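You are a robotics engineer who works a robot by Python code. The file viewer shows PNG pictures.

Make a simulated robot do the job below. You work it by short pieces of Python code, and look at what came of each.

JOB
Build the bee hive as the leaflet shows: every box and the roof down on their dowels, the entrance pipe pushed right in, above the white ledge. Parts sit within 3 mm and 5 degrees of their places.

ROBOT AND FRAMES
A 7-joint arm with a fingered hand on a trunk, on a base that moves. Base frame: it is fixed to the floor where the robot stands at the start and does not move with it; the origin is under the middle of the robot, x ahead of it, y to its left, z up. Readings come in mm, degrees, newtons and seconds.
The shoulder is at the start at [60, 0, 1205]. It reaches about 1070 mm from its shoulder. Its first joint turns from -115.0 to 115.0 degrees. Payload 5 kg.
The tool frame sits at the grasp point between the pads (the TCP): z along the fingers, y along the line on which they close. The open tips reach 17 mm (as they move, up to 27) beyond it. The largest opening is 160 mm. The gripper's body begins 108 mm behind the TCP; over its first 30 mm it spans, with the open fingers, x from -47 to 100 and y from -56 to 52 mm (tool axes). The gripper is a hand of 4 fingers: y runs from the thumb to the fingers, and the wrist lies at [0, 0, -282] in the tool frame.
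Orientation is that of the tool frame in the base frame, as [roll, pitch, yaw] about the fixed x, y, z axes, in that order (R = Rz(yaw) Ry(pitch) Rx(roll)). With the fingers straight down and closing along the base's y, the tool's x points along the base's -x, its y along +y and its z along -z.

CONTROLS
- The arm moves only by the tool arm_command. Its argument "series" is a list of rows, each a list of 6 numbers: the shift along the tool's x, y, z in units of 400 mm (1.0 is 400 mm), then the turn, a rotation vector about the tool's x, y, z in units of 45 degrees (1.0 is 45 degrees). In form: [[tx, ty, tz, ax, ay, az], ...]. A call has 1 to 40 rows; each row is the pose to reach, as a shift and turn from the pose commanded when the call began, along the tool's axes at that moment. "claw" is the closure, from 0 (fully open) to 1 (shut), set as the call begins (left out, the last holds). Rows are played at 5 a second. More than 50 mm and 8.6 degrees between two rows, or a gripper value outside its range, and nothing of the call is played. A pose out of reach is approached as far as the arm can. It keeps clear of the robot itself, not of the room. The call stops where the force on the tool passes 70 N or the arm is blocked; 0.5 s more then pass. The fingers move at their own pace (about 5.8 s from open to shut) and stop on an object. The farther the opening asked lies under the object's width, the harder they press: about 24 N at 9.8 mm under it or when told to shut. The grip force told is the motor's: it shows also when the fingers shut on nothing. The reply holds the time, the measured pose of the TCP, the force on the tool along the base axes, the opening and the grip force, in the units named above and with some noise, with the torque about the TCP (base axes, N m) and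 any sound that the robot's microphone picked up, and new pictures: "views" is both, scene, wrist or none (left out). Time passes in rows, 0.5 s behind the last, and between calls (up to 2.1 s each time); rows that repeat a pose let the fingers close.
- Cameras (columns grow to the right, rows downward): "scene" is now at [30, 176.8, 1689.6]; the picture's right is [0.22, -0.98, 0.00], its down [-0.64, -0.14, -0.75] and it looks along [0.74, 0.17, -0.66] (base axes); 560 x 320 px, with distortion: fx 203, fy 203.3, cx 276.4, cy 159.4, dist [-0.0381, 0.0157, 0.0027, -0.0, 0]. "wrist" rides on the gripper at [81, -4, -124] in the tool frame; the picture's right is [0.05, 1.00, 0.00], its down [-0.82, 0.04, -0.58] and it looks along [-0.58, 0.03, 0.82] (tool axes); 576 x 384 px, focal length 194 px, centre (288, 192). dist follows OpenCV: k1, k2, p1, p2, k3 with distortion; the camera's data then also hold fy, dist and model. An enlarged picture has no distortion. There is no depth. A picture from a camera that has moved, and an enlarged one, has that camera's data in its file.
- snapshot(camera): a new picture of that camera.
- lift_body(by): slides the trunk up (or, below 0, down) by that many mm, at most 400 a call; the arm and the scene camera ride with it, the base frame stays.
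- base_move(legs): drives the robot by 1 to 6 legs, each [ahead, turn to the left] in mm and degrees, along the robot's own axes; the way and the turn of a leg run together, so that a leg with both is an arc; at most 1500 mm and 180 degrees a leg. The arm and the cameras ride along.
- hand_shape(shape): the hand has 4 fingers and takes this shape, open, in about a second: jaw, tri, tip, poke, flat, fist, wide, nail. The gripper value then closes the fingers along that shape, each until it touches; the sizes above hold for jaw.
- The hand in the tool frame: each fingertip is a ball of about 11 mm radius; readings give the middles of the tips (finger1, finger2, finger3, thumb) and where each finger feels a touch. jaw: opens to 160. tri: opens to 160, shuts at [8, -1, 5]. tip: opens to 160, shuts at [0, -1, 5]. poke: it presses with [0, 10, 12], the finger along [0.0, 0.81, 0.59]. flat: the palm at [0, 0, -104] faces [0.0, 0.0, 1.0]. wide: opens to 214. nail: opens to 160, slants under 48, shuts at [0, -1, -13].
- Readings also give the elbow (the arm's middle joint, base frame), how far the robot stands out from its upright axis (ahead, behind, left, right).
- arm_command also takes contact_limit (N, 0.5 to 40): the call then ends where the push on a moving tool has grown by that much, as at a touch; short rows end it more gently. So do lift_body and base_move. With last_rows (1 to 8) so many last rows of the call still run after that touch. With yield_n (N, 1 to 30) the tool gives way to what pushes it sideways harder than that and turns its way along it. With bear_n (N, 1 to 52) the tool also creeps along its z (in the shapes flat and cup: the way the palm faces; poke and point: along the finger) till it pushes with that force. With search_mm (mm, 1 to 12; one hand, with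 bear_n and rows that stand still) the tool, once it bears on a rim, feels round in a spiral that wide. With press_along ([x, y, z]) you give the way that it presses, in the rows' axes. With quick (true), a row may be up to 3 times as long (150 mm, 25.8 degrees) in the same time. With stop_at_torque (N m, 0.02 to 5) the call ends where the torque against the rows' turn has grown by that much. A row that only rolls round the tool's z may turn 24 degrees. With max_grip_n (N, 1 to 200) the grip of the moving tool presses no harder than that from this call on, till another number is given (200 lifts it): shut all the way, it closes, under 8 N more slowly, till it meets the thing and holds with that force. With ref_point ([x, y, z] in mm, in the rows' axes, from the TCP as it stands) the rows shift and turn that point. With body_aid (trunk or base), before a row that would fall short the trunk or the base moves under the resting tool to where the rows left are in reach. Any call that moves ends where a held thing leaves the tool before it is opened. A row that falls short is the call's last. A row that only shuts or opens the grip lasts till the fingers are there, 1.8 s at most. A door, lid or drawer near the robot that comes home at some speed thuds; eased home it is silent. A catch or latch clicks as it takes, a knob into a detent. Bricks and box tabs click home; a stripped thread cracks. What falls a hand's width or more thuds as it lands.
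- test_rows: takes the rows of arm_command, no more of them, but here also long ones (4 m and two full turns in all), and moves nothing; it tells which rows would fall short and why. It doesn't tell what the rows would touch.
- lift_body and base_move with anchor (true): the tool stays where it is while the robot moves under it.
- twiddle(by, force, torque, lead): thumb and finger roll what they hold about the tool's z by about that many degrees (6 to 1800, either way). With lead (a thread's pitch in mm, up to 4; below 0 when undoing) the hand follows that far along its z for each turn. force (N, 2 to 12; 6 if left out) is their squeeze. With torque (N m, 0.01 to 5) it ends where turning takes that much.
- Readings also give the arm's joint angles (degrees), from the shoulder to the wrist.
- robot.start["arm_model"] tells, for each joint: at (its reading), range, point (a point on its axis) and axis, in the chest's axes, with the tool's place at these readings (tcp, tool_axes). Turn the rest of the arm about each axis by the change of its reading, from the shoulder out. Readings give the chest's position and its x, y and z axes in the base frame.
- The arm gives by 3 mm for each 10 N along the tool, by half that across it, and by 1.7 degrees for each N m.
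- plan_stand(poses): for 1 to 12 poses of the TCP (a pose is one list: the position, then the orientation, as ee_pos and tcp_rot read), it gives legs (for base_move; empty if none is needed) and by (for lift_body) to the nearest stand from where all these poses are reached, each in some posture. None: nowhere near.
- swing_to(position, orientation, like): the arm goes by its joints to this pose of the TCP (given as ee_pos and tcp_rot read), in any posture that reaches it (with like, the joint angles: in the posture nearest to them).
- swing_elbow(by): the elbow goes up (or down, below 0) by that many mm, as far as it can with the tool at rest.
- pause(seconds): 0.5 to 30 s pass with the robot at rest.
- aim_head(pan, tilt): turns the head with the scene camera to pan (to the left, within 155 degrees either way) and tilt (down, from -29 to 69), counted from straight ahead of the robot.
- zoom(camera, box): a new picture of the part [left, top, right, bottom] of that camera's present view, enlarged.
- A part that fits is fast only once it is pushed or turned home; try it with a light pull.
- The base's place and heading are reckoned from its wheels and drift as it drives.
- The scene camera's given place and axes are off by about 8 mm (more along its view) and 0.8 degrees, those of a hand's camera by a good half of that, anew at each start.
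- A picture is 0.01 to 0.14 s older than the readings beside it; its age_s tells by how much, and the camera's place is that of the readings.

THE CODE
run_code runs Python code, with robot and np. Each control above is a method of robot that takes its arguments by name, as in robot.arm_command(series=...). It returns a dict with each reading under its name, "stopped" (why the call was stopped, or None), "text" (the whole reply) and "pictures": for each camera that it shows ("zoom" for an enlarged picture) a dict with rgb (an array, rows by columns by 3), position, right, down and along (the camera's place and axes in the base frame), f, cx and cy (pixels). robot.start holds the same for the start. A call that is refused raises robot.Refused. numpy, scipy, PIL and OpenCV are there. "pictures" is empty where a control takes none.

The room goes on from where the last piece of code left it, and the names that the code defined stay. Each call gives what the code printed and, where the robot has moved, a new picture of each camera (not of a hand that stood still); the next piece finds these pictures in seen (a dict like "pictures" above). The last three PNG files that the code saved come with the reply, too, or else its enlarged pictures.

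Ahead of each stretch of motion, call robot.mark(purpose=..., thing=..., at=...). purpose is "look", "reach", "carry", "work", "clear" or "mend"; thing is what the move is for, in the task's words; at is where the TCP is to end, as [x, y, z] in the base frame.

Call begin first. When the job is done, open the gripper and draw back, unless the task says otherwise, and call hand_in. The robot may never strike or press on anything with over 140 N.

Request:
begin()

```text
The code runs in /workdir/runs/start0.
time_s: 0.0
ee_pos: [487.7, -160.4, 1206.0]
tcp_rot: [-179.9, 0.1, 180.0]
contact_force: [1.2, 0.3, 0.4]
moment: [0.01, 0.0, 0.05]
finger_gap: 160.1
gripper_force: 0.0
shape: jaw
fingertips: [[30.4, 90.0, 7.2], [0.8, 89.9, 6.9], [-30.0, 90.3, 7.3], [-0.5, -92.3, 3.9]]
joint angles: [12.0, 5.3, -9.3, 105.0, -22.9, 82.8, -135.3]
elbow: [131.4, -23.4, 1586.1]
trunk travel left (down, up): [-814.0, 176.0]
robot x, y, heading: [-0.3, 0.4, -0.2]
stands out: [555.0, 302.0, 345.0, 345.0]
chest position: [1.0, 0.2, 1205.3]
chest axes: [[1.0, 0.0, 0.0], [0.0, 1.0, 0.0], [0.0, 0.0, 1.0]]
head pan, tilt: [12.6, 41.0]
at 0 s; pictures: scene, wrist
```

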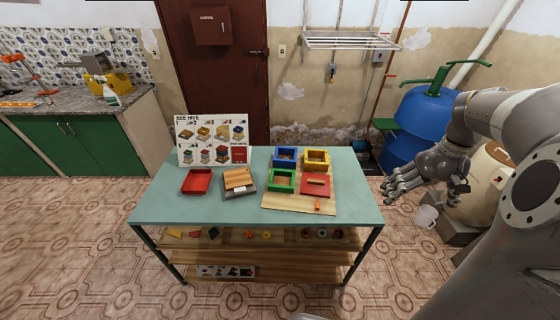

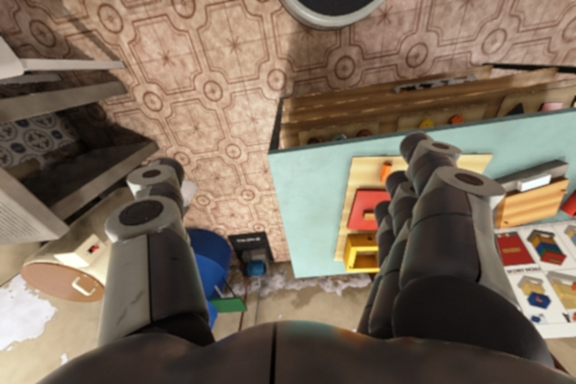

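```python
import cv2, json
from PIL import Image
print(robot.start.keys())
for k,v in robot.start.items():
    if k!='pictures': print(k, v)
for c,p in robot.start['pictures'].items():
    print(c,{k:v for k,v in p.items() if k!='rgb'})
z1=robot.zoom(camera='scene',box=[170,108,256,172])
print({k:(v if k!='rgb' else v.shape) for k,v in z1['pictures']['zoom'].items()})
z2=robot.zoom(camera='scene',box=[255,138,345,220])
z3=robot.zoom(camera='scene',box=[175,155,265,210])
```

```text
dict_keys(['stopped', 'text', 'time_s', 'ee_pos', 'tcp_rot', 'contact_force', 'moment', 'finger_gap', 'gripper_force', 'shape', 'fingertips', 'joint angles', 'elbow', 'trunk travel left (down, up)', 'robot x, y, heading', 'stands out', 'chest position', 'chest axes', 'head pan, tilt', 'pictures', 'arm_model'])
stopped None
text time_s: 0.0
ee_pos: [487.7, -160.4, 1206.0]
tcp_rot: [-179.9, 0.1, 180.0]
contact_force: [1.2, 0.3, 0.4]
moment: [0.01, 0.0, 0.05]
finger_gap: 160.1
gripper_force: 0.0
shape: jaw
fingertips: [[30.4, 90.0, 7.2], [0.8, 89.9, 6.9], [-30.0, 90.3, 7.3], [-0.5, -92.3, 3.9]]
joint angles: [12.0, 5.3, -9.3, 105.0, -22.9, 82.8, -135.3]
elbow: [131.4, -23.4, 1586.1]
trunk travel left (down, up): [-814.0, 176.0]
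robot x, y, heading: [-0.3, 0.4, -0.2]
stands out: [555.0, 302.0, 345.0, 345.0]
chest position: [1.0, 0.2, 1205.3]
chest axes: [[1.0, 0.0, 0.0], [0.0, 1.0, 0.0], [0.0, 0.0, 1.0]]
head pan, tilt: [12.6, 41.0]
time_s 0.0
ee_pos [487.7, -160.4, 1206.0]
tcp_rot [-179.9, 0.1, 180.0]
contact_force [1.2, 0.3, 0.4]
moment [0.01, 0.0, 0.05]
finger_gap 160.1
gripper_force 0.0
shape jaw
fingertips [[30.4, 90.0, 7.2], [0.8, 89.9, 6.9], [-30.0, 90.3, 7.3], [-0.5, -92.3, 3.9]]
joint angles [12.0, 5.3, -9.3, 105.0, -22.9, 82.8, -135.3]
elbow [131.4, -23.4, 1586.1]
trunk travel left (down, up) [-814.0, 176.0]
robot x, y, heading [-0.3, 0.4, -0.2]
stands out [555.0, 302.0, 345.0, 345.0]
chest position [1.0, 0.2, 1205.3]
chest axes [[1.0, 0.0, 0.0], [0.0, 1.0, 0.0], [0.0, 0.0, 1.0]]
head pan, tilt [12.6, 41.0]
arm_model {'at': [11.98, 5.28, -9.29, 104.95, -22.88, 82.76, -135.33], 'range': [[-112.0, 112.0], [-18.0, 155.0], [-147.0, 147.0], [2.0, 147.0], [-164.0, 164.0], [-164.0, 164.0], [-172.0, 172.0]], 'point': [[60.0, 0.0, -99.9], [60.0, 0.0, 0.1], [70.4, -2.3, 115.6], [131.4, -21.7, 381.7], [254.2, -69.5, 375.5], [487.6, -161.7, 283.4], [487.6, -161.7, 213.4]], 'axis': [[0.0, 0.0, -1.0], [0.2076, 0.9782, 0.0], [0.0899, -0.0191, 0.9958], [0.3621, 0.932, -0.0148], [0.8732, -0.3447, -0.3446], [0.6158, 0.6088, -0.5001], [0.0001, 0.0, -1.0]], 'slides': [False, False, False, False, False, False, False], 'tcp': [487.6, -161.7, 1.7], 'tool_axes': [[-1.0, 0.0, -0.0001], [0.0, 1.0, 0.0], [0.0001, 0.0, -1.0]]}
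scene {'position': array([  30. ,  176.8, 1689.6]), 'right': array([ 0.2188, -0.9758,  0.    ]), 'down': array([-0.6406, -0.1437, -0.7543]), 'along': array([ 0.736 ,  0.165 , -0.6565]), 'f': 203.0, 'cx': 276.4, 'cy': 159.4, 'fy': 203.3, 'dist': array([-0.0381,  0.0157,  0.0027, -0.    ,  0.    ]), 'model': 'radial', 'age_s': 0.027}
wrist {'position': array([ 406. , -165.1, 1330.4]), 'right': array([-0.0513,  0.9987,  0.    ]), 'down': array([0.8161, 0.042 , 0.5764]), 'along': array([ 0.5756,  0.0296, -0.8172]), 'f': 194.2, 'cx': 288.0, 'cy': 192.0, 'age_s': 0.035}
{'position': array([  30. ,  176.8, 1689.6]), 'right': array([ 0.2188, -0.9758,  0.    ]), 'down': array([-0.6406, -0.1437, -0.7543]), 'along': array([ 0.736 ,  0.165 , -0.6565]), 'f': 997.2, 'cx': 594.8, 'cy': 256.4, 'age_s': 0.027, 'rgb': (318, 560, 3)}
at 0 s; pictures: 002_zoom.png, 003_zoom.png, 004_zoom.png
```

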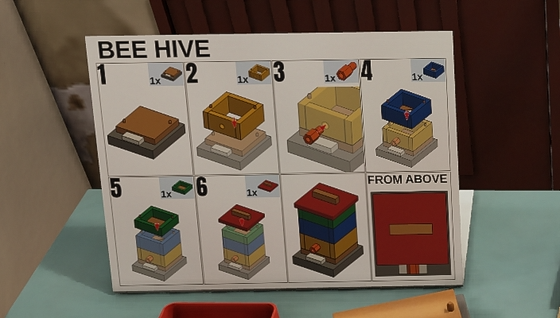

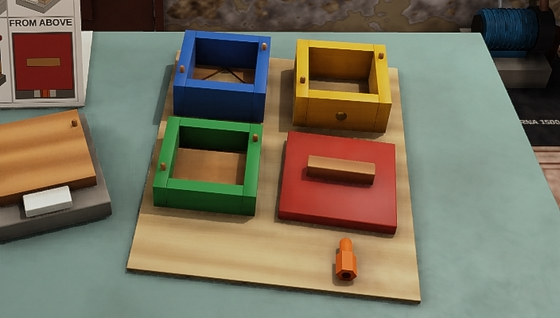

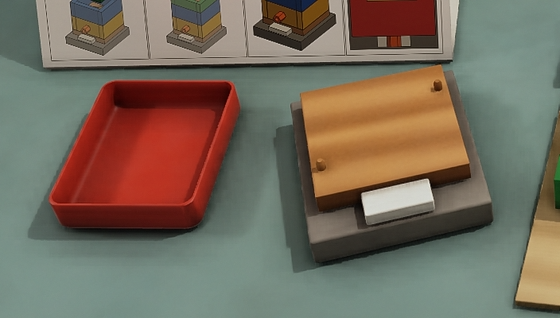

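```python
def Z(box,cam='scene',name=None,scale=2):
    p=robot.zoom(camera=cam,box=box)['pictures']['zoom']
    if name:
        Image.fromarray(p['rgb']).resize((p['rgb'].shape[1]*scale,p['rgb'].shape[0]*scale),Image.BICUBIC).save(name)
    return p
a=Z([174,119,214,143],name='a.png')
b=Z([211,119,251,143],name='b.png')
c=Z([211,143,251,166],name='c.png')
```

```text
at 0 s; pictures: a.png, b.png, c.png
```

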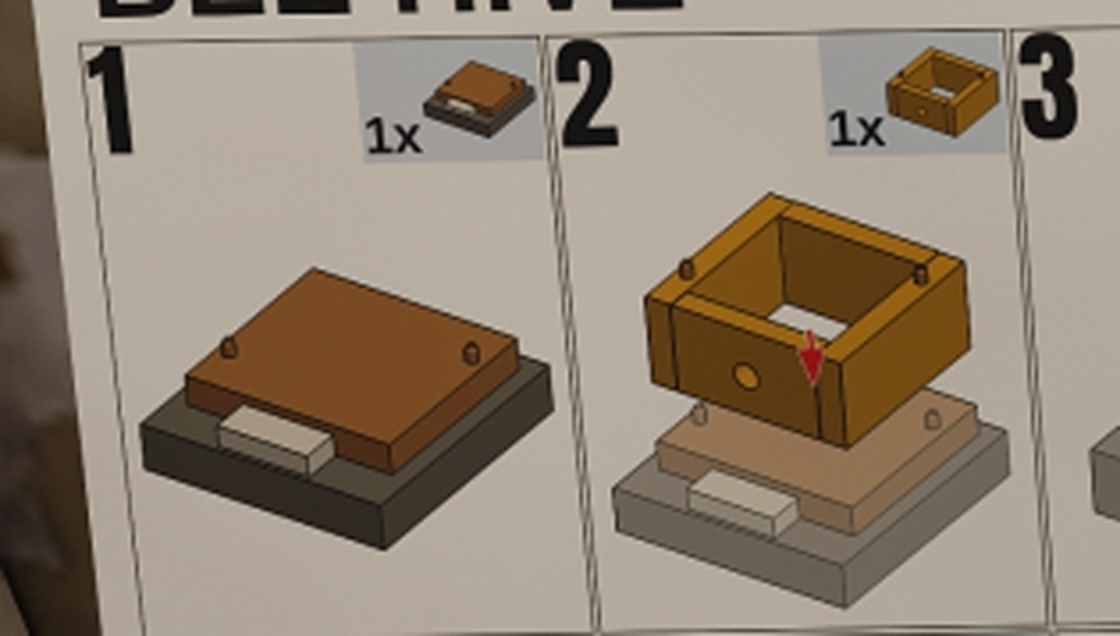

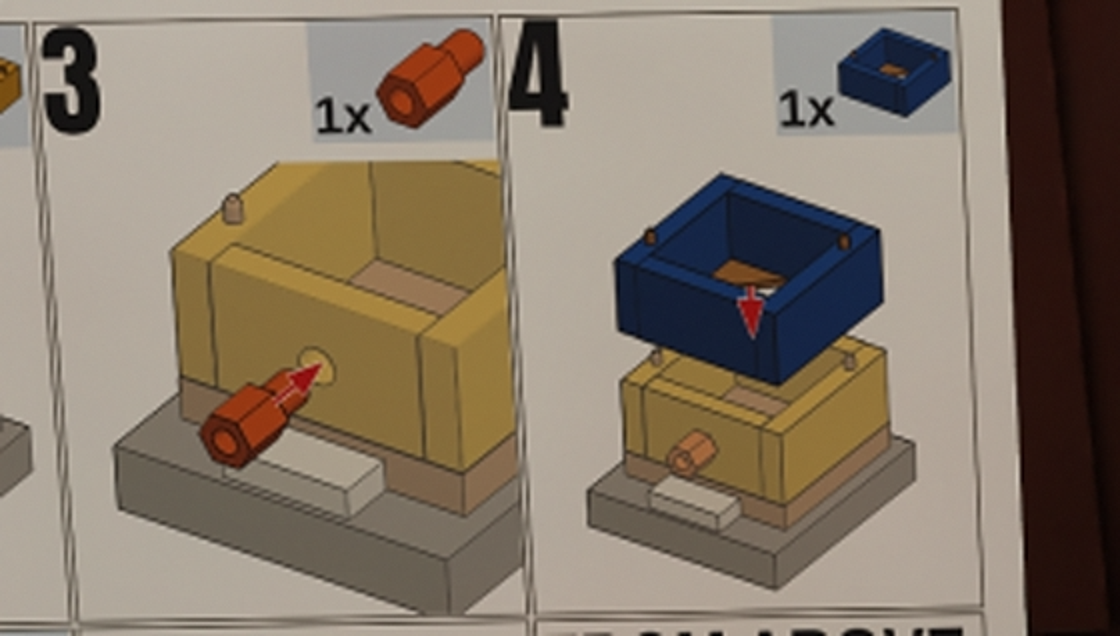

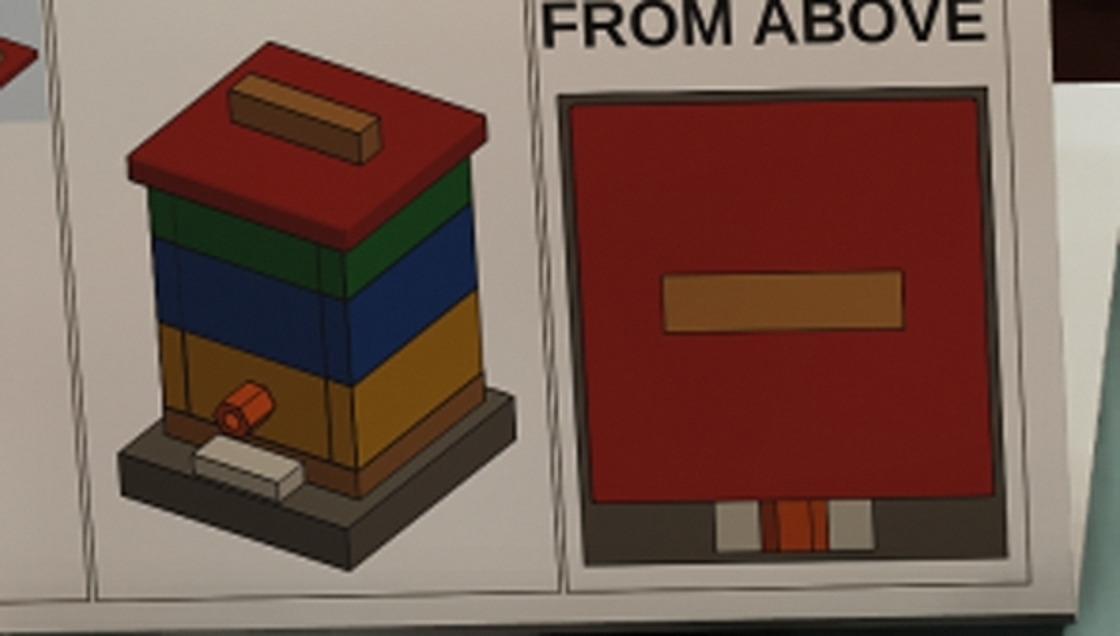

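```python
a=Z([176,143,216,166],name='a.png')
b=Z([262,142,302,172],name='b.png')
c=Z([298,142,338,172],name='c.png')
```

```text
at 0 s; pictures: a.png, b.png, c.png
```

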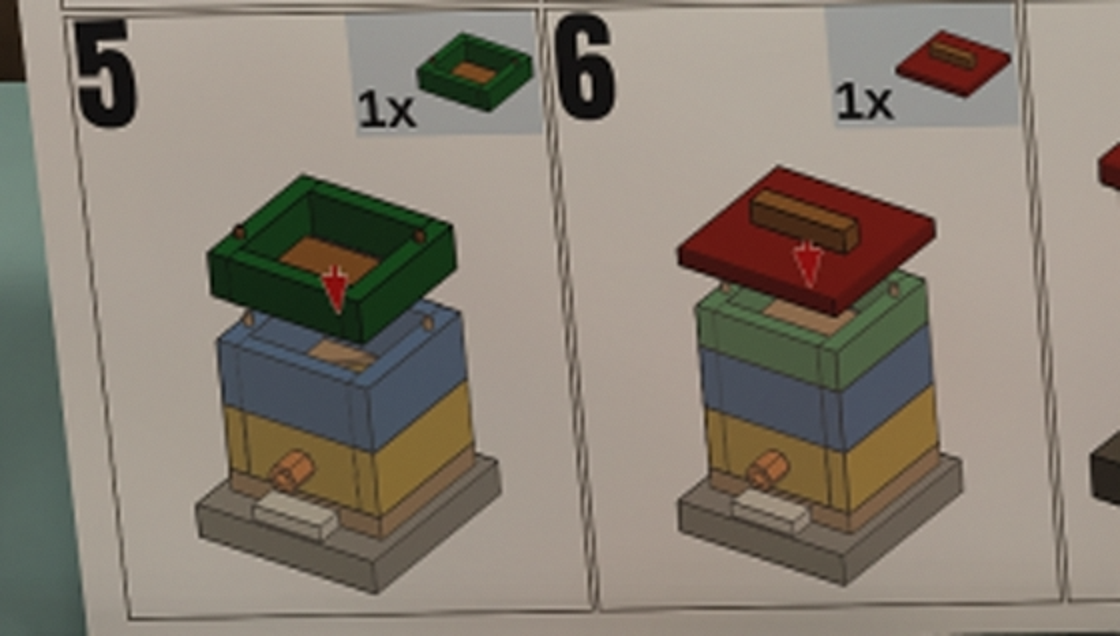

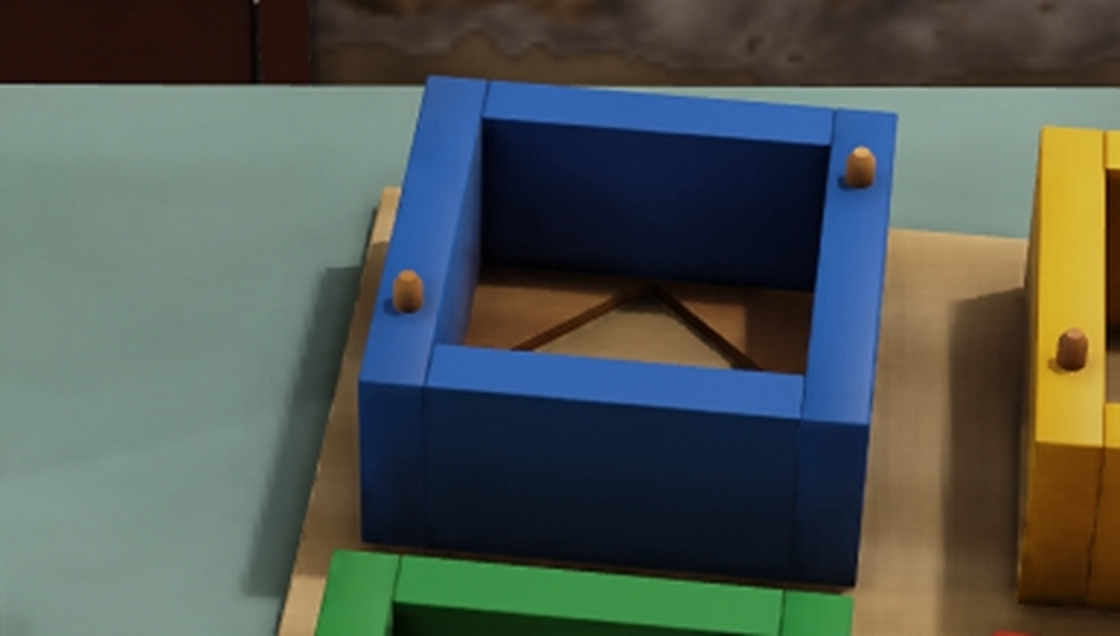

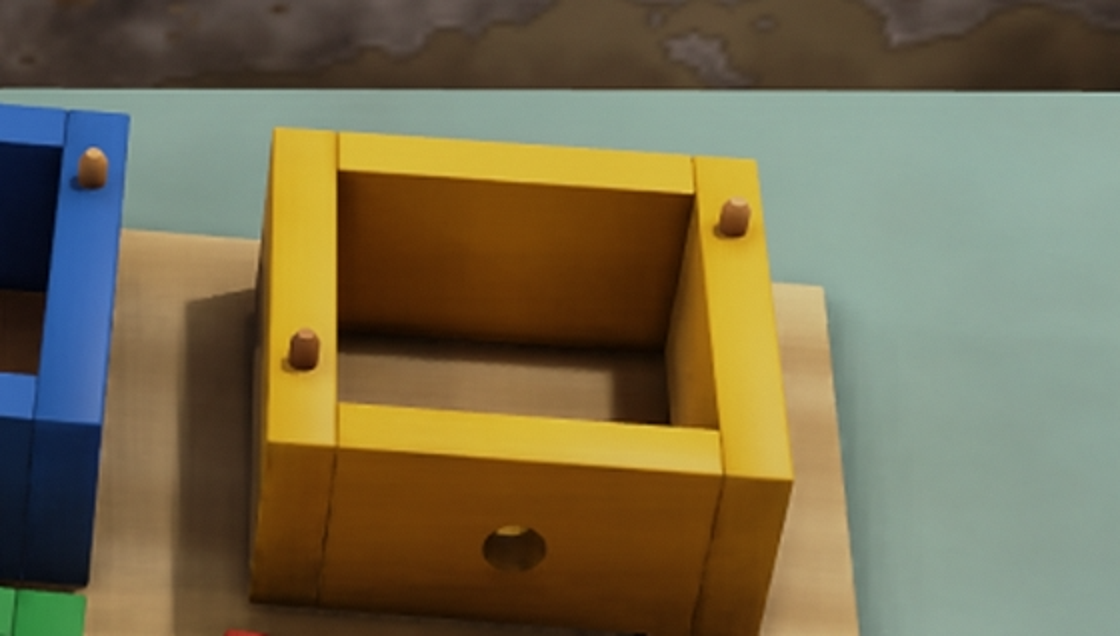

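```python
d=Z([262,165,302,195],name='a.png')
e=Z([296,168,340,216],name='b.png')
f=Z([218,164,260,202],name='c.png')
```

```text
at 0 s; pictures: a.png, b.png, c.png
```

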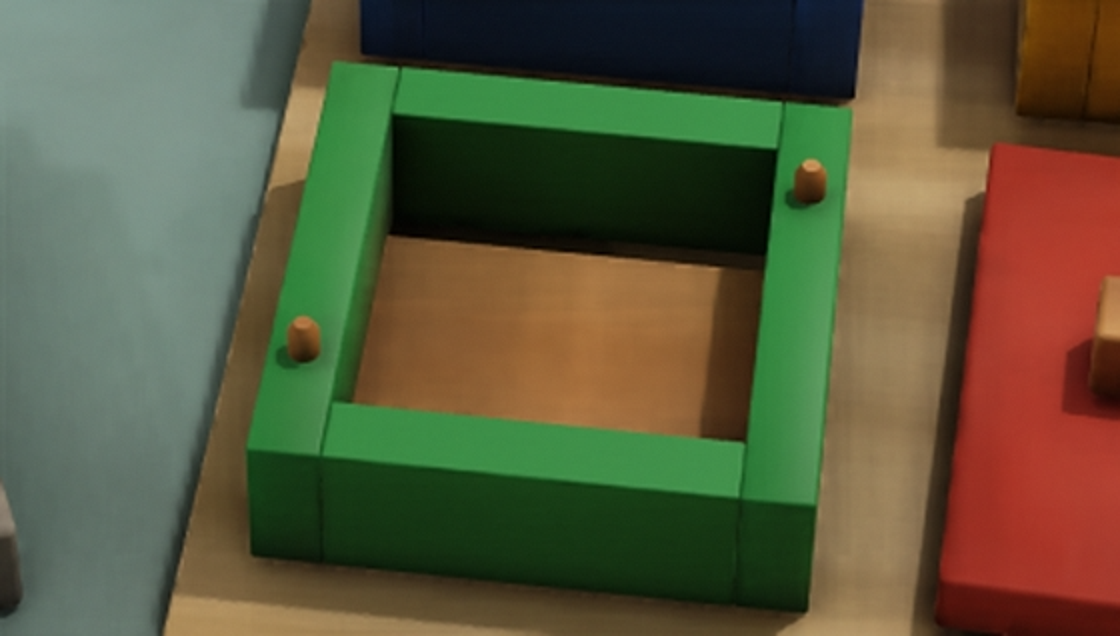

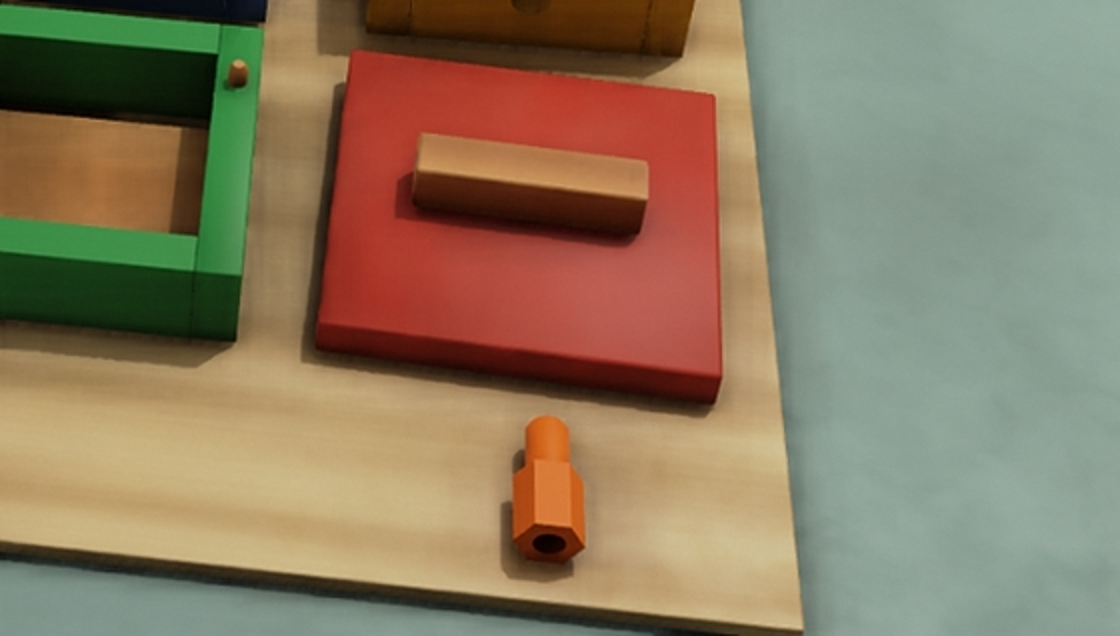

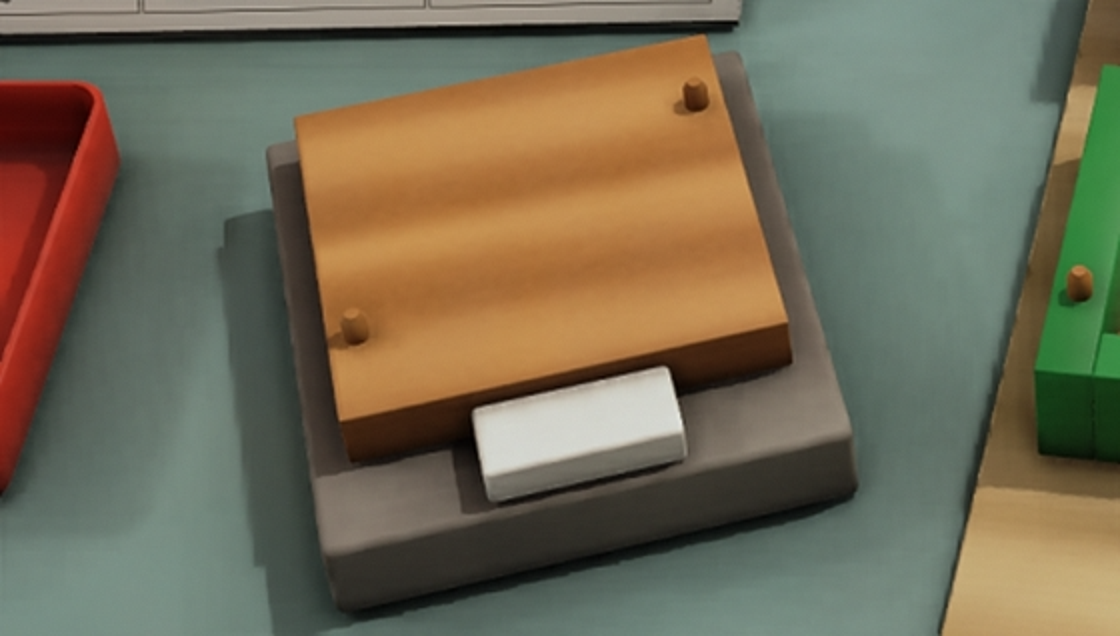

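```python
S0={'blue':b,'yellow':c,'green':d,'roof':e,'base':f}
w1=Z([325,150,405,280],'wrist','a.png')
w2=Z([480,150,576,235],'wrist','b.png')
w3=Z([335,225,385,280],'wrist','c.png')
print(w1['rgb'].shape)
```

```text
(384, 576, 3)
at 0 s; pictures: a.png, b.png, c.png
```

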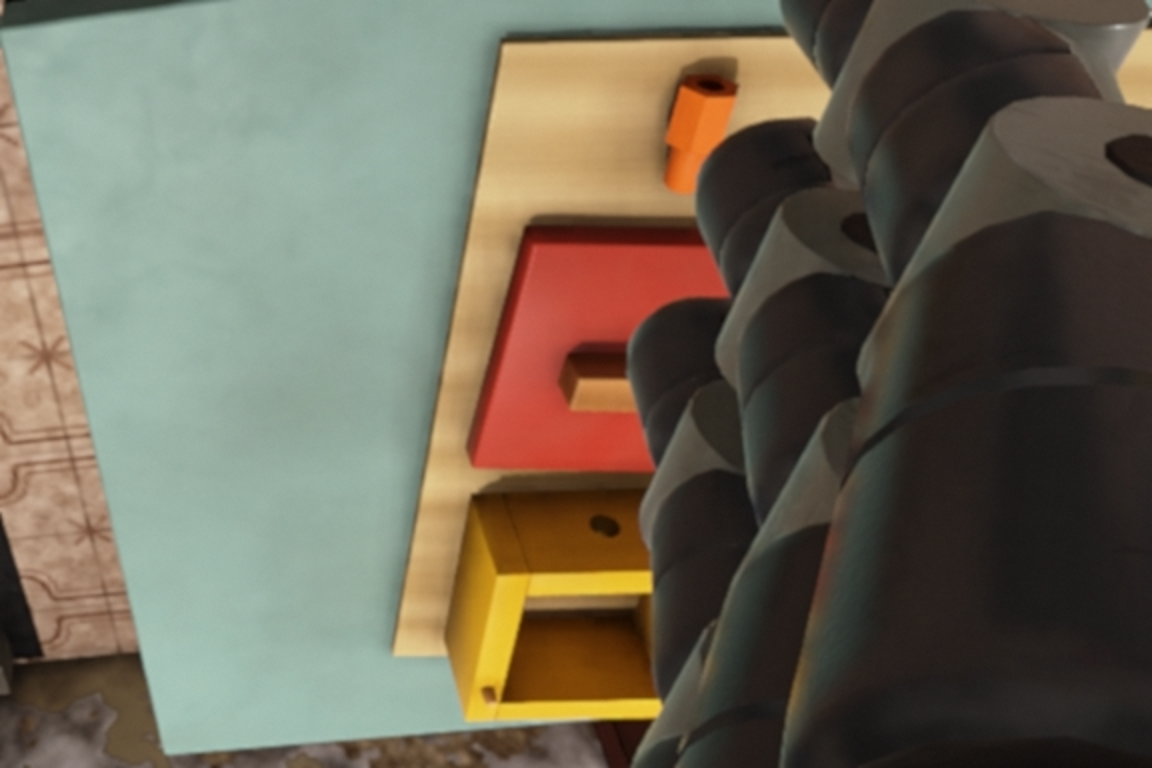

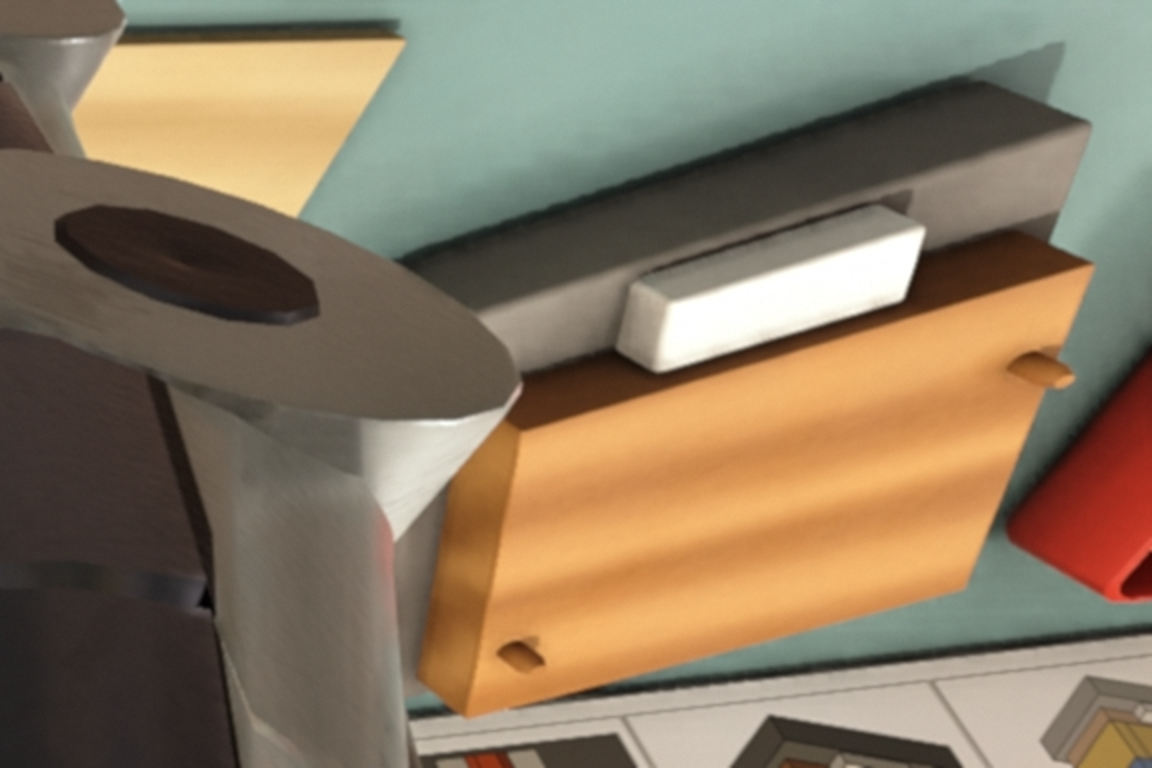

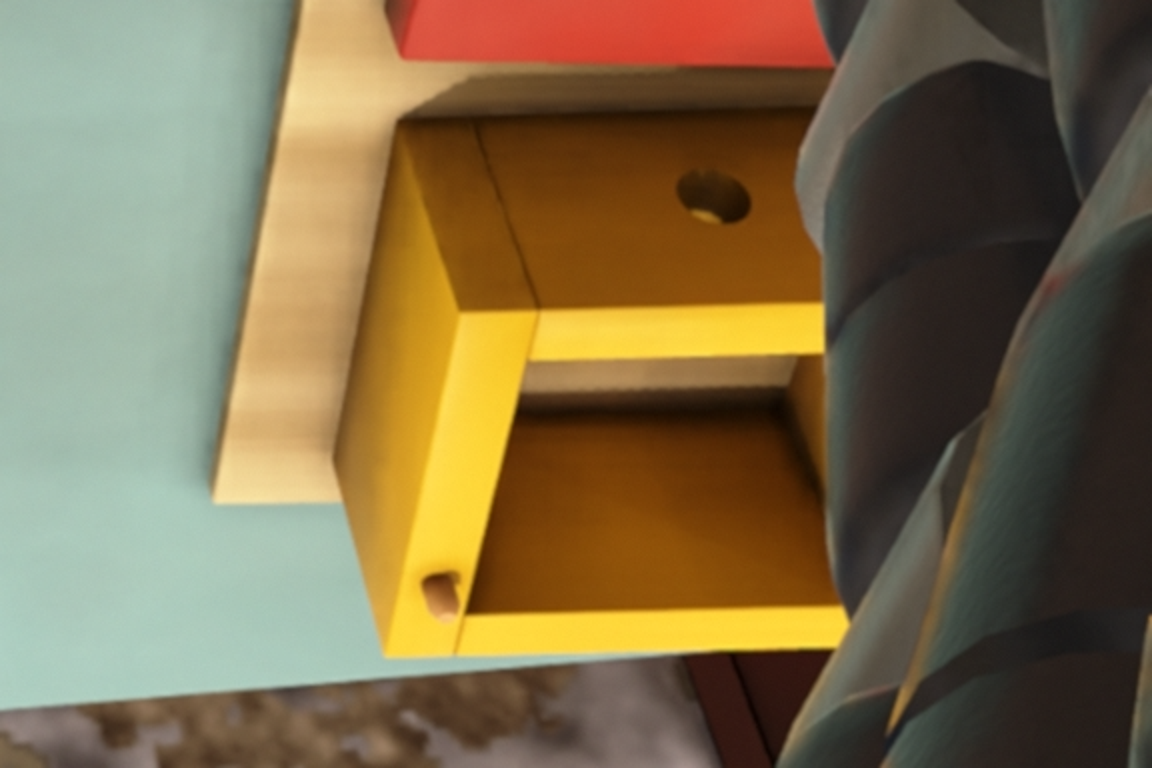

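```python
np.set_printoptions(precision=1,suppress=True,linewidth=160)
def ray(p,uv,s=2):
    u=(uv[0]+0.5)/s-0.5; v=(uv[1]+0.5)/s-0.5
    d=p['along']+p['right']*(u-p['cx'])/p['f']+p['down']*(v-p['cy'])/p.get('fy',p['f'])
    return np.array(p['position'],float),d/np.linalg.norm(d)
def tri(*rs):
    A=np.zeros((3,3));B=np.zeros(3)
    for o,d in rs:
        M=np.eye(3)-np.outer(d,d);A+=M;B+=M@o
    X=np.linalg.solve(A,B)
    return X,[round(float(np.linalg.norm(np.cross(X-o,d))),1) for o,d in rs]
def atz(p,uv,z,s=2):
    o,d=ray(p,uv,s);return o+d*(z-o[2])/d[2]
Y=S0['yellow'];Bs=S0['base']
print('yel FR top',tri(ray(Y,(793,479)),ray(w3,(459,311))))
print('yel BR top',tri(ray(Y,(757,159)),ray(w3,(386,657))))
print('hole',tri(ray(Y,(514,548)),ray(w3,(713,196))))
print('board BR',tri(ray(Y,(823,287)),ray(w3,(213,503))))
print('board FR',tri(ray(S0['roof'],(803,629)),ray(w1,(502,42))))
print('roof FR top',tri(ray(S0['roof'],(721,376)),ray(w1,(533,243))))
print('roof BR top',tri(ray(S0['roof'],(715,94)),ray(w1,(475,467))))
print('base FL',tri(ray(Bs,(340,421)),ray(w2,(1093,265))))
print('base FR',tri(ray(Bs,(787,322)),ray(w2,(522,431))))
print('base BR',tri(ray(Bs,(705,35)),ray(w2,(469,716))))
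print('base BL',tri(ray(Bs,(295,118)),ray(w2,(966,588))))
print('plinth FL top',tri(ray(Bs,(327,556)),ray(w2,(1090,124))))
print('plinth FL bot',tri(ray(Bs,(340,613)),ray(w2,(985,80))))
```

```text
yel FR top (array([916.8,  71.6, 913.4]), [3.7, 3.7])
yel BR top (array([1056.9,   85.8,  912.8]), [2.8, 2.8])
hole (array([907.3, 140.5, 883. ]), [3.4, 3.4])
board BR (array([1082. ,   56.4,  849. ]), [3.0, 3.0])
board FR (array([621.6,  18.3, 860.2]), [5.5, 5.5])
roof FR top (array([719. ,  52.7, 874.7]), [4.8, 4.8])
roof BR top (array([873.8,  59.4, 873.6]), [4.2, 4.2])
base FL (array([631.2, 573.7, 902.9]), [1.2, 1.2])
base FR (array([698.5, 454.4, 902.1]), [2.2, 2.2])
base BR (array([818.1, 521.9, 902. ]), [1.7, 1.7])
base BL (array([750.7, 641.1, 902.8]), [0.8, 0.8])
plinth FL top (array([597.2, 566.8, 882.3]), [1.1, 1.1])
plinth FL bot (array([596.6, 567.1, 855.4]), [1.3, 1.3])
at 0 s; pictures: none, as the robot has not moved
```

```python
from scipy.spatial.transform import Rotation as Rot
t=Z([120,130,400,300],name='a.png')
for n,pts,z in [('yellow',[(267,442),(793,479),(757,159),(274,128)],913),
                ('blue',[(360,380),(868,423),(897,114),(428,76)],913),
                ('green',[(248,450),(815,504),(851,109),(333,62)],893),
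                ('roof',[(317,321),(721,376),(715,94),(353,52)],874),
                ('base',[(340,421),(787,322),(705,35),(295,118)],902)]:
    P=np.array([atz(S0[n],q,z) for q in pts]);print(n,P.mean(0),[round(np.linalg.norm(P[i]-P[(i+1)%4]),1) for i in range(4)],np.degrees(np.arctan2(*(P[2]+P[3]-P[0]-P[1])[[1,0]])))
print('pipe',atz(S0['roof'],(550,526),878),atz(S0['roof'],(551,461),878))
```

```text
yellow [984.1 147.5 913. ] [np.float64(139.9), np.float64(139.1), np.float64(140.1), np.float64(139.1)] 5.8389461190619105
blue [967.  329.7 913. ] [np.float64(138.8), np.float64(137.9), np.float64(139.4), np.float64(138.7)] 4.949795515390138
green [782.  313.8 893. ] [np.float64(138.5), np.float64(138.2), np.float64(139.0), np.float64(139.0)] 5.033011704264723
roof [798.8 133.3 874. ] [np.float64(154.9), np.float64(153.7), np.float64(153.8), np.float64(152.3)] 2.0403439228859797
base [726.9 548.6 902. ] [np.float64(137.5), np.float64(136.9), np.float64(137.5), np.float64(136.7)] 29.44726425859011
pipe [639.1 112.6 878. ] [668.2 114.3 878. ]
at 0 s; pictures: a.png
```

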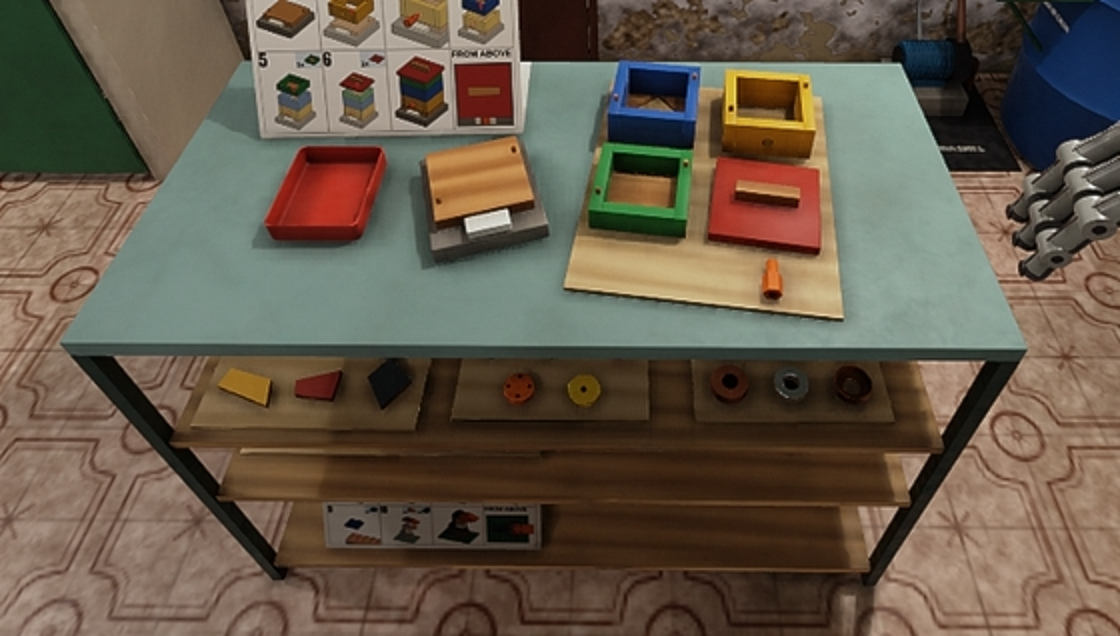

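```python
for q in [(63,344),(1027,349),(900,63),(245,62)]: print(atz(t,q,850))
print('legs',atz(t,(280,580),0),atz(t,(868,585),0))
print('leaflet',atz(t,(262,137),850),atz(t,(522,133),850))
w=robot.start['pictures']['wrist']
wb=Z([250,0,410,100],'wrist','a.png')
for yawname,dy in [('180',180),('0',0),('90',90),('-90',-90)]:
    poses=[[984,147,895,180,0,5.8+dy],[984,147,1000,180,0,5.8+dy],[967,330,895,180,0,5+dy],[727,548,940,180,0,29.4+dy],[727,548,1120,180,0,29.4+dy],[653,113,870,180,0,4+dy]]
    try: print(yawname,robot.plan_stand(poses=poses)['text'])
    except Exception as ex: print(ex)
```

```text
[382.  978.4 850. ]
[ 640.5 -206.4  850. ]
[1218.1  -83.3  850. ]
[ 955.7 1100.8  850. ]
legs [381.3 957.9   0. ] [ 629.8 -190.7    0. ]
leaflet [780.  953.1 850. ] [882.9 538.3 850. ]
180 legs: [[0.0, 33.7], [270.4, 0.0], [0.0, -33.7]]
by: 0.0
0 legs: [[0.0, 33.7], [270.4, 0.0], [0.0, -33.7]]
by: 0.0
90 legs: [[0.0, 33.7], [270.4, 0.0], [0.0, -33.7]]
by: 0.0
-90 legs: [[0.0, 33.7], [270.4, 0.0], [0.0, -33.7]]
by: 0.0
at 0 s; pictures: scene, wrist, a.png
```

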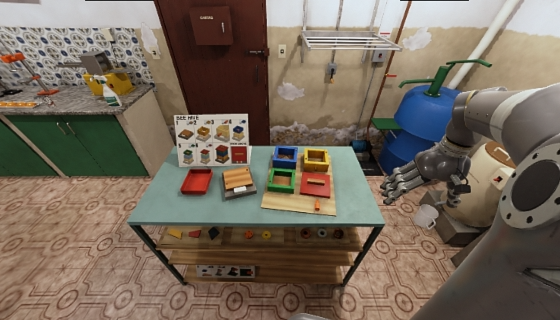

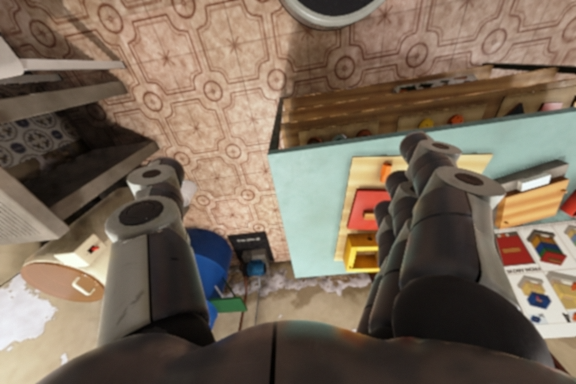

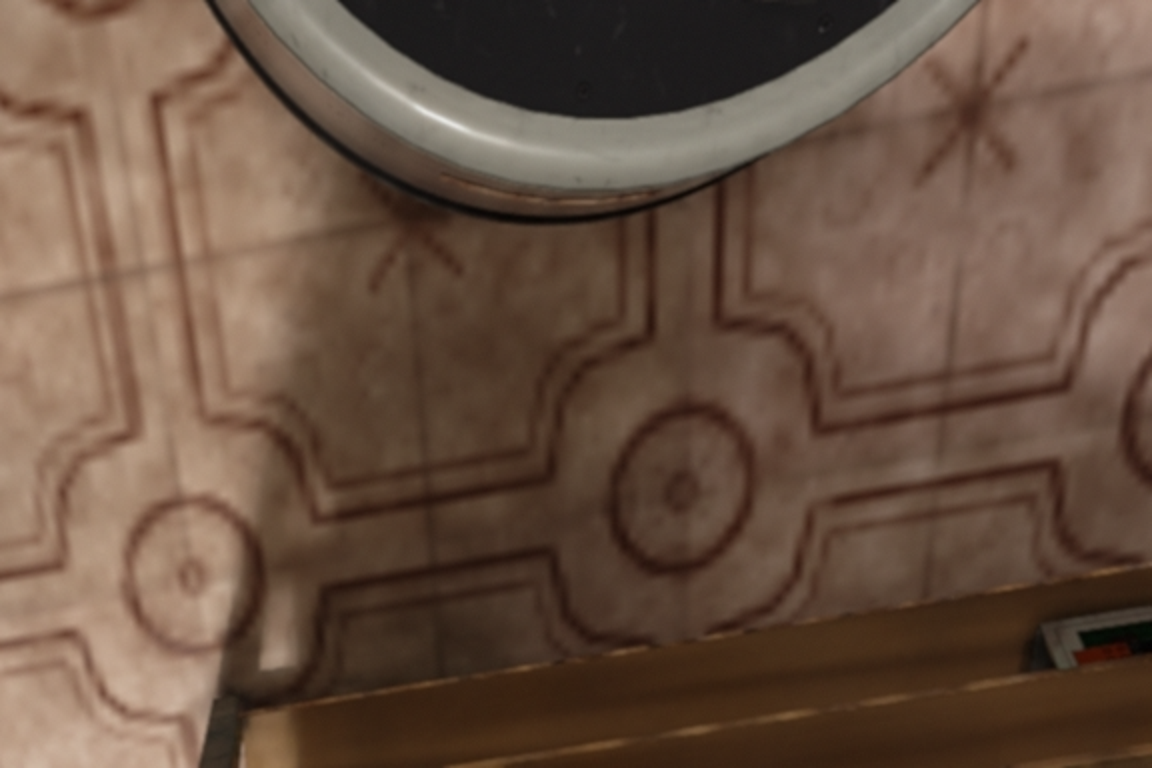

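```python
for z in (30,100,200,300):
    print(z,[atz(wb,q,z)[:2] for q in [(210,0),(350,160),(550,222),(750,165)]],[atz(wb,q,z)[:2] for q in [(250,0),(600,188),(975,0)]])
am=robot.start['arm_model']
q0=np.array(am['at']);PT=np.array(am['point']);AX=np.array(am['axis']);AX/=np.linalg.norm(AX,axis=1)[:,None];RG=np.array(am['range'])
def fk(q,allp=False):
    R=np.eye(3);T=np.zeros(3);pts=[]
    for i in range(7):
        pts.append(R@PT[i]+T)
        Ri=Rot.from_rotvec(AX[i]*np.radians(q[i]-q0[i])).as_matrix()
        T=R@(PT[i]-Ri@PT[i])+T;R=R@Ri
    p=R@np.array(am['tcp'])+T;Rt=R@np.array(am['tool_axes']).T
    return (p,Rt,np.array(pts)) if allp else (p,Rt)
print(fk(q0))
print(np.linalg.norm(PT[3]-PT[1]),np.linalg.norm(PT[5]-PT[3]))
for e in (2,10,20,30,40,60,90,120,147):
    q=q0.copy();q[3]=e;print(e,np.linalg.norm(fk(q,True)[2][5]-PT[1]))
print(np.degrees(np.arccos(AX[4]@AX[5])),np.degrees(np.arccos(AX[5]@AX[6])))
```

```text
30 [array([ 191. , -219.2]), array([ 267.2, -118.8]), array([293.4,  27.4]), array([255.4, 163.1])] [array([ 189.7, -192.4]), array([273.1,  59.8]), array([164.7, 293. ])]
100 [array([ 202.6, -216.3]), array([ 274.6, -121.3]), array([299.5,  17. ]), array([263.5, 145.4])] [array([ 201.3, -191. ]), array([280.2,  47.7]), array([177.7, 268.4])]
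200 [array([ 219.1, -212.1]), array([ 285.3, -124.8]), array([308.1,   2.2]), array([275.1, 120.2])] [array([ 217.9, -188.9]), array([290.4,  30.4]), array([196.3, 233.1])]
300 [array([ 235.7, -208. ]), array([ 296. , -128.4]), array([316.8, -12.6]), array([286.6,  95. ])] [array([ 234.6, -186.8]), array([300.7,  13.1]), array([214.8, 197.9])]
(array([ 487.6, -161.7,    1.7]), array([[-1.,  0.,  0.],
       [ 0.,  1.,  0.],
       [-0.,  0., -1.]]))
388.828252574321 395.14722572732313
2 781.2394624118
10 783.9012727162037
20 781.8585441521546
30 773.8657915497544
40 759.9838569059199
60 715.0191602101227
90 607.4498795548019
120 458.4918683144908
147 297.39436265869676
59.98679922672826 59.98843400273735
at 0 s; pictures: none, as the robot has not moved
```

```python
h1=Z([375,135,485,215],name='a.png')
h2=Z([370,120,520,340],'wrist',name='b.png')
h3=Z([90,140,230,350],'wrist',name='c.png')
```

```text
at 0 s; pictures: a.png, b.png, c.png
```

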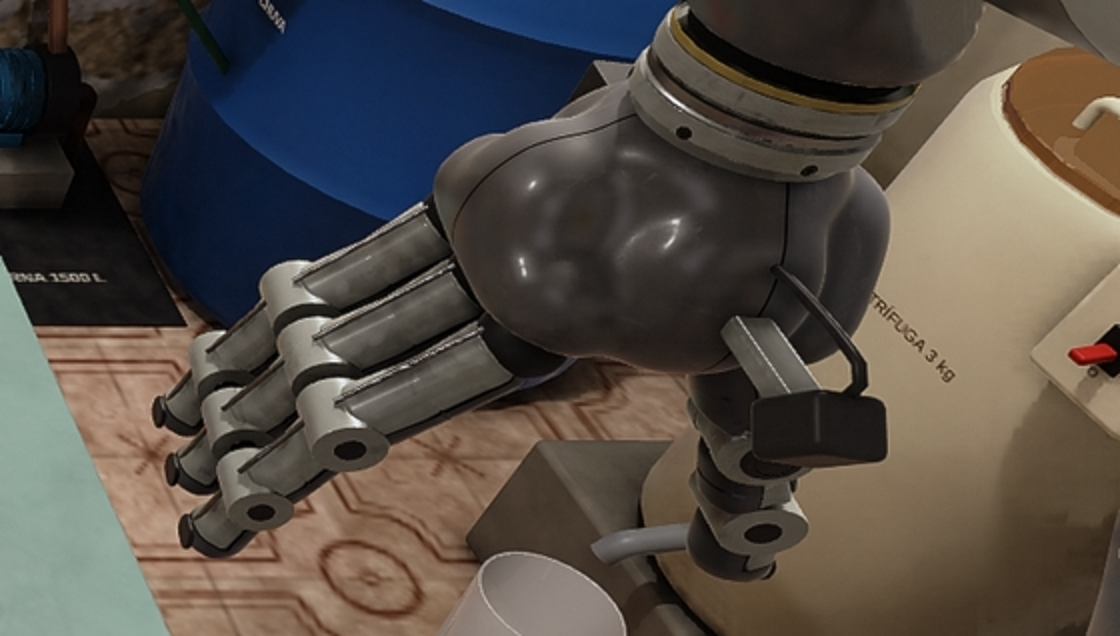

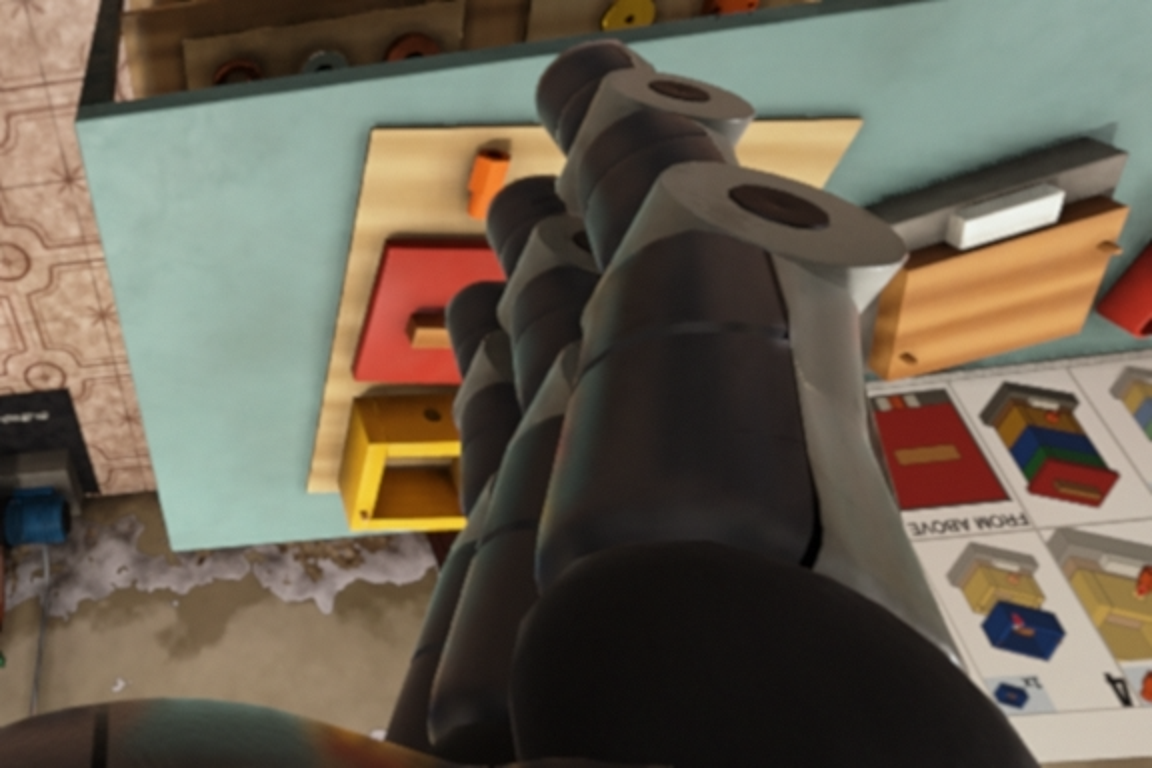

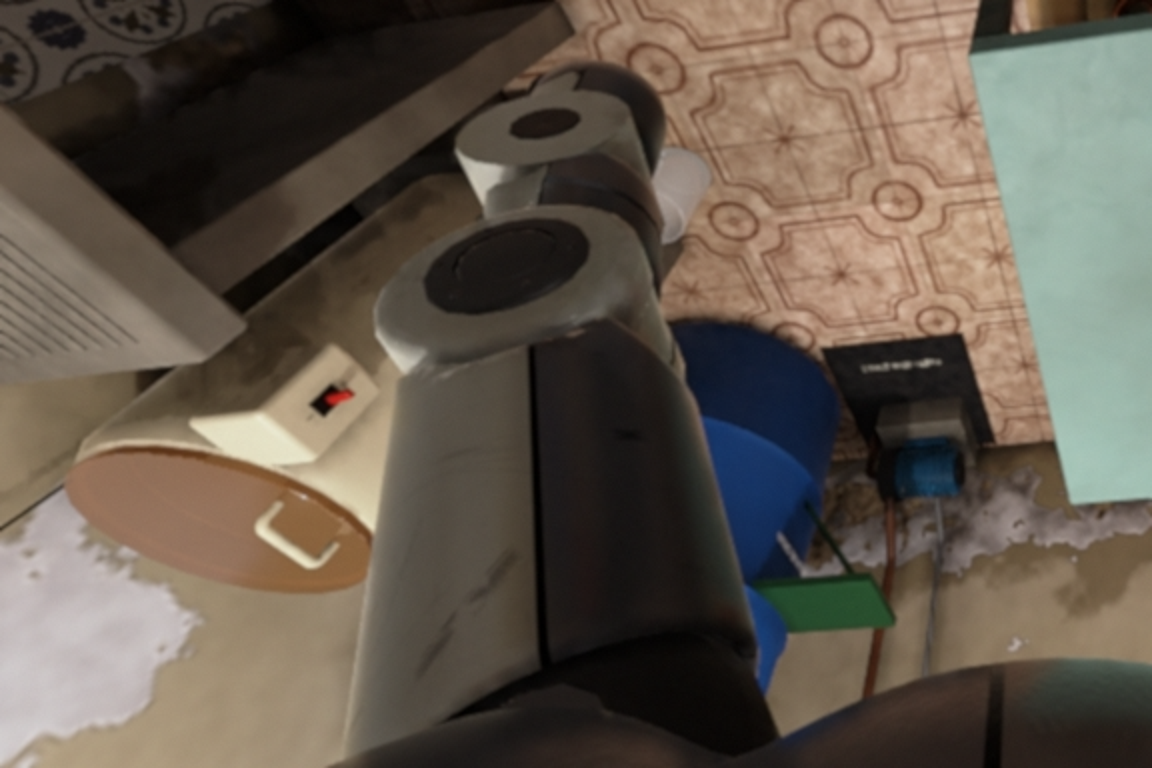

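```python
def Rof(r): return Rot.from_euler('xyz',r['tcp_rot'],degrees=True).as_matrix()
R0=Rof(robot.start);p0=np.array(robot.start['ee_pos'])
def toolx(p,uv,x):
    o,d=ray(p,uv);o=R0.T@(o-p0);d=R0.T@d;return o+d*(x-o[0])/d[0]
for x in (40,42,44): print(x,toolx(h2,(680,91),x),toolx(h2,(778,206),x))
for x in (11,13,15): print(x,toolx(h3,(545,124),x),toolx(h3,(506,266),x))
for a_,b_ in [((261,512),(680,91)),((348,450),(778,206))]:
    X,e_=tri(ray(h1,a_),ray(h2,b_));print(R0.T@(X-p0),e_)
X,e_=tri(ray(h1,(763,531)),ray(h3,(545,124)));print(R0.T@(X-p0),e_)
```

```text
40 [40.  93.5 -8.2] [ 40.   79.4 -49.2]
42 [ 42.   88.8 -13.8] [ 42.   75.4 -52.8]
44 [ 44.   84.  -19.4] [ 44.   71.3 -56.5]
11 [ 11.  -94.2  -9.1] [ 11.  -77.7 -48.1]
13 [ 13.  -91.7 -12.4] [ 13.  -75.6 -50.3]
15 [ 15.  -89.1 -15.7] [ 15.  -73.5 -52.5]
[ 38.9  88.2 -19. ] [5.1, 5.1]
[ 39.1  74.7 -57.4] [4.9, 4.9]
[ 42.1 -51.9 -60.1] [2.4, 2.4]
at 0 s; pictures: none, as the robot has not moved
```

```python
robot.mark(purpose='reach',thing='yellow box',at=[736,98,1206])
r=robot.base_move(legs=[[0,34.5],[268,0],[0,-22.0]])
print(r['text'])
```

```text
time_s: 4.8
ee_pos: [727.7, 105.0, 1205.4]
tcp_rot: [180.0, 0.0, -167.0]
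contact_force: [0.1, -0.2, 0.4]
moment: [0.03, 0.0, -0.03]
finger_gap: 160.1
gripper_force: 0.1
shape: jaw
fingertips: [[30.3, 90.3, 5.7], [0.0, 90.2, 5.8], [-29.9, 89.9, 6.0], [-0.5, -92.3, 3.9]]
joint angles: [12.0, 5.3, -9.3, 105.0, -22.8, 82.7, -135.3]
elbow: [346.6, 160.6, 1586.5]
trunk travel left (down, up): [-814.0, 176.0]
robot x, y, heading: [214.4, 152.3, 13.0]
stands out: [555.0, 302.0, 345.0, 345.0]
chest position: [216.0, 152.4, 1204.5]
chest axes: [[0.9745, 0.2246, -0.0001], [-0.2246, 0.9745, -0.0002], [0.0, 0.0002, 1.0]]
head pan, tilt: [12.6, 41.0]
at 5 s; pictures: scene, wrist
```

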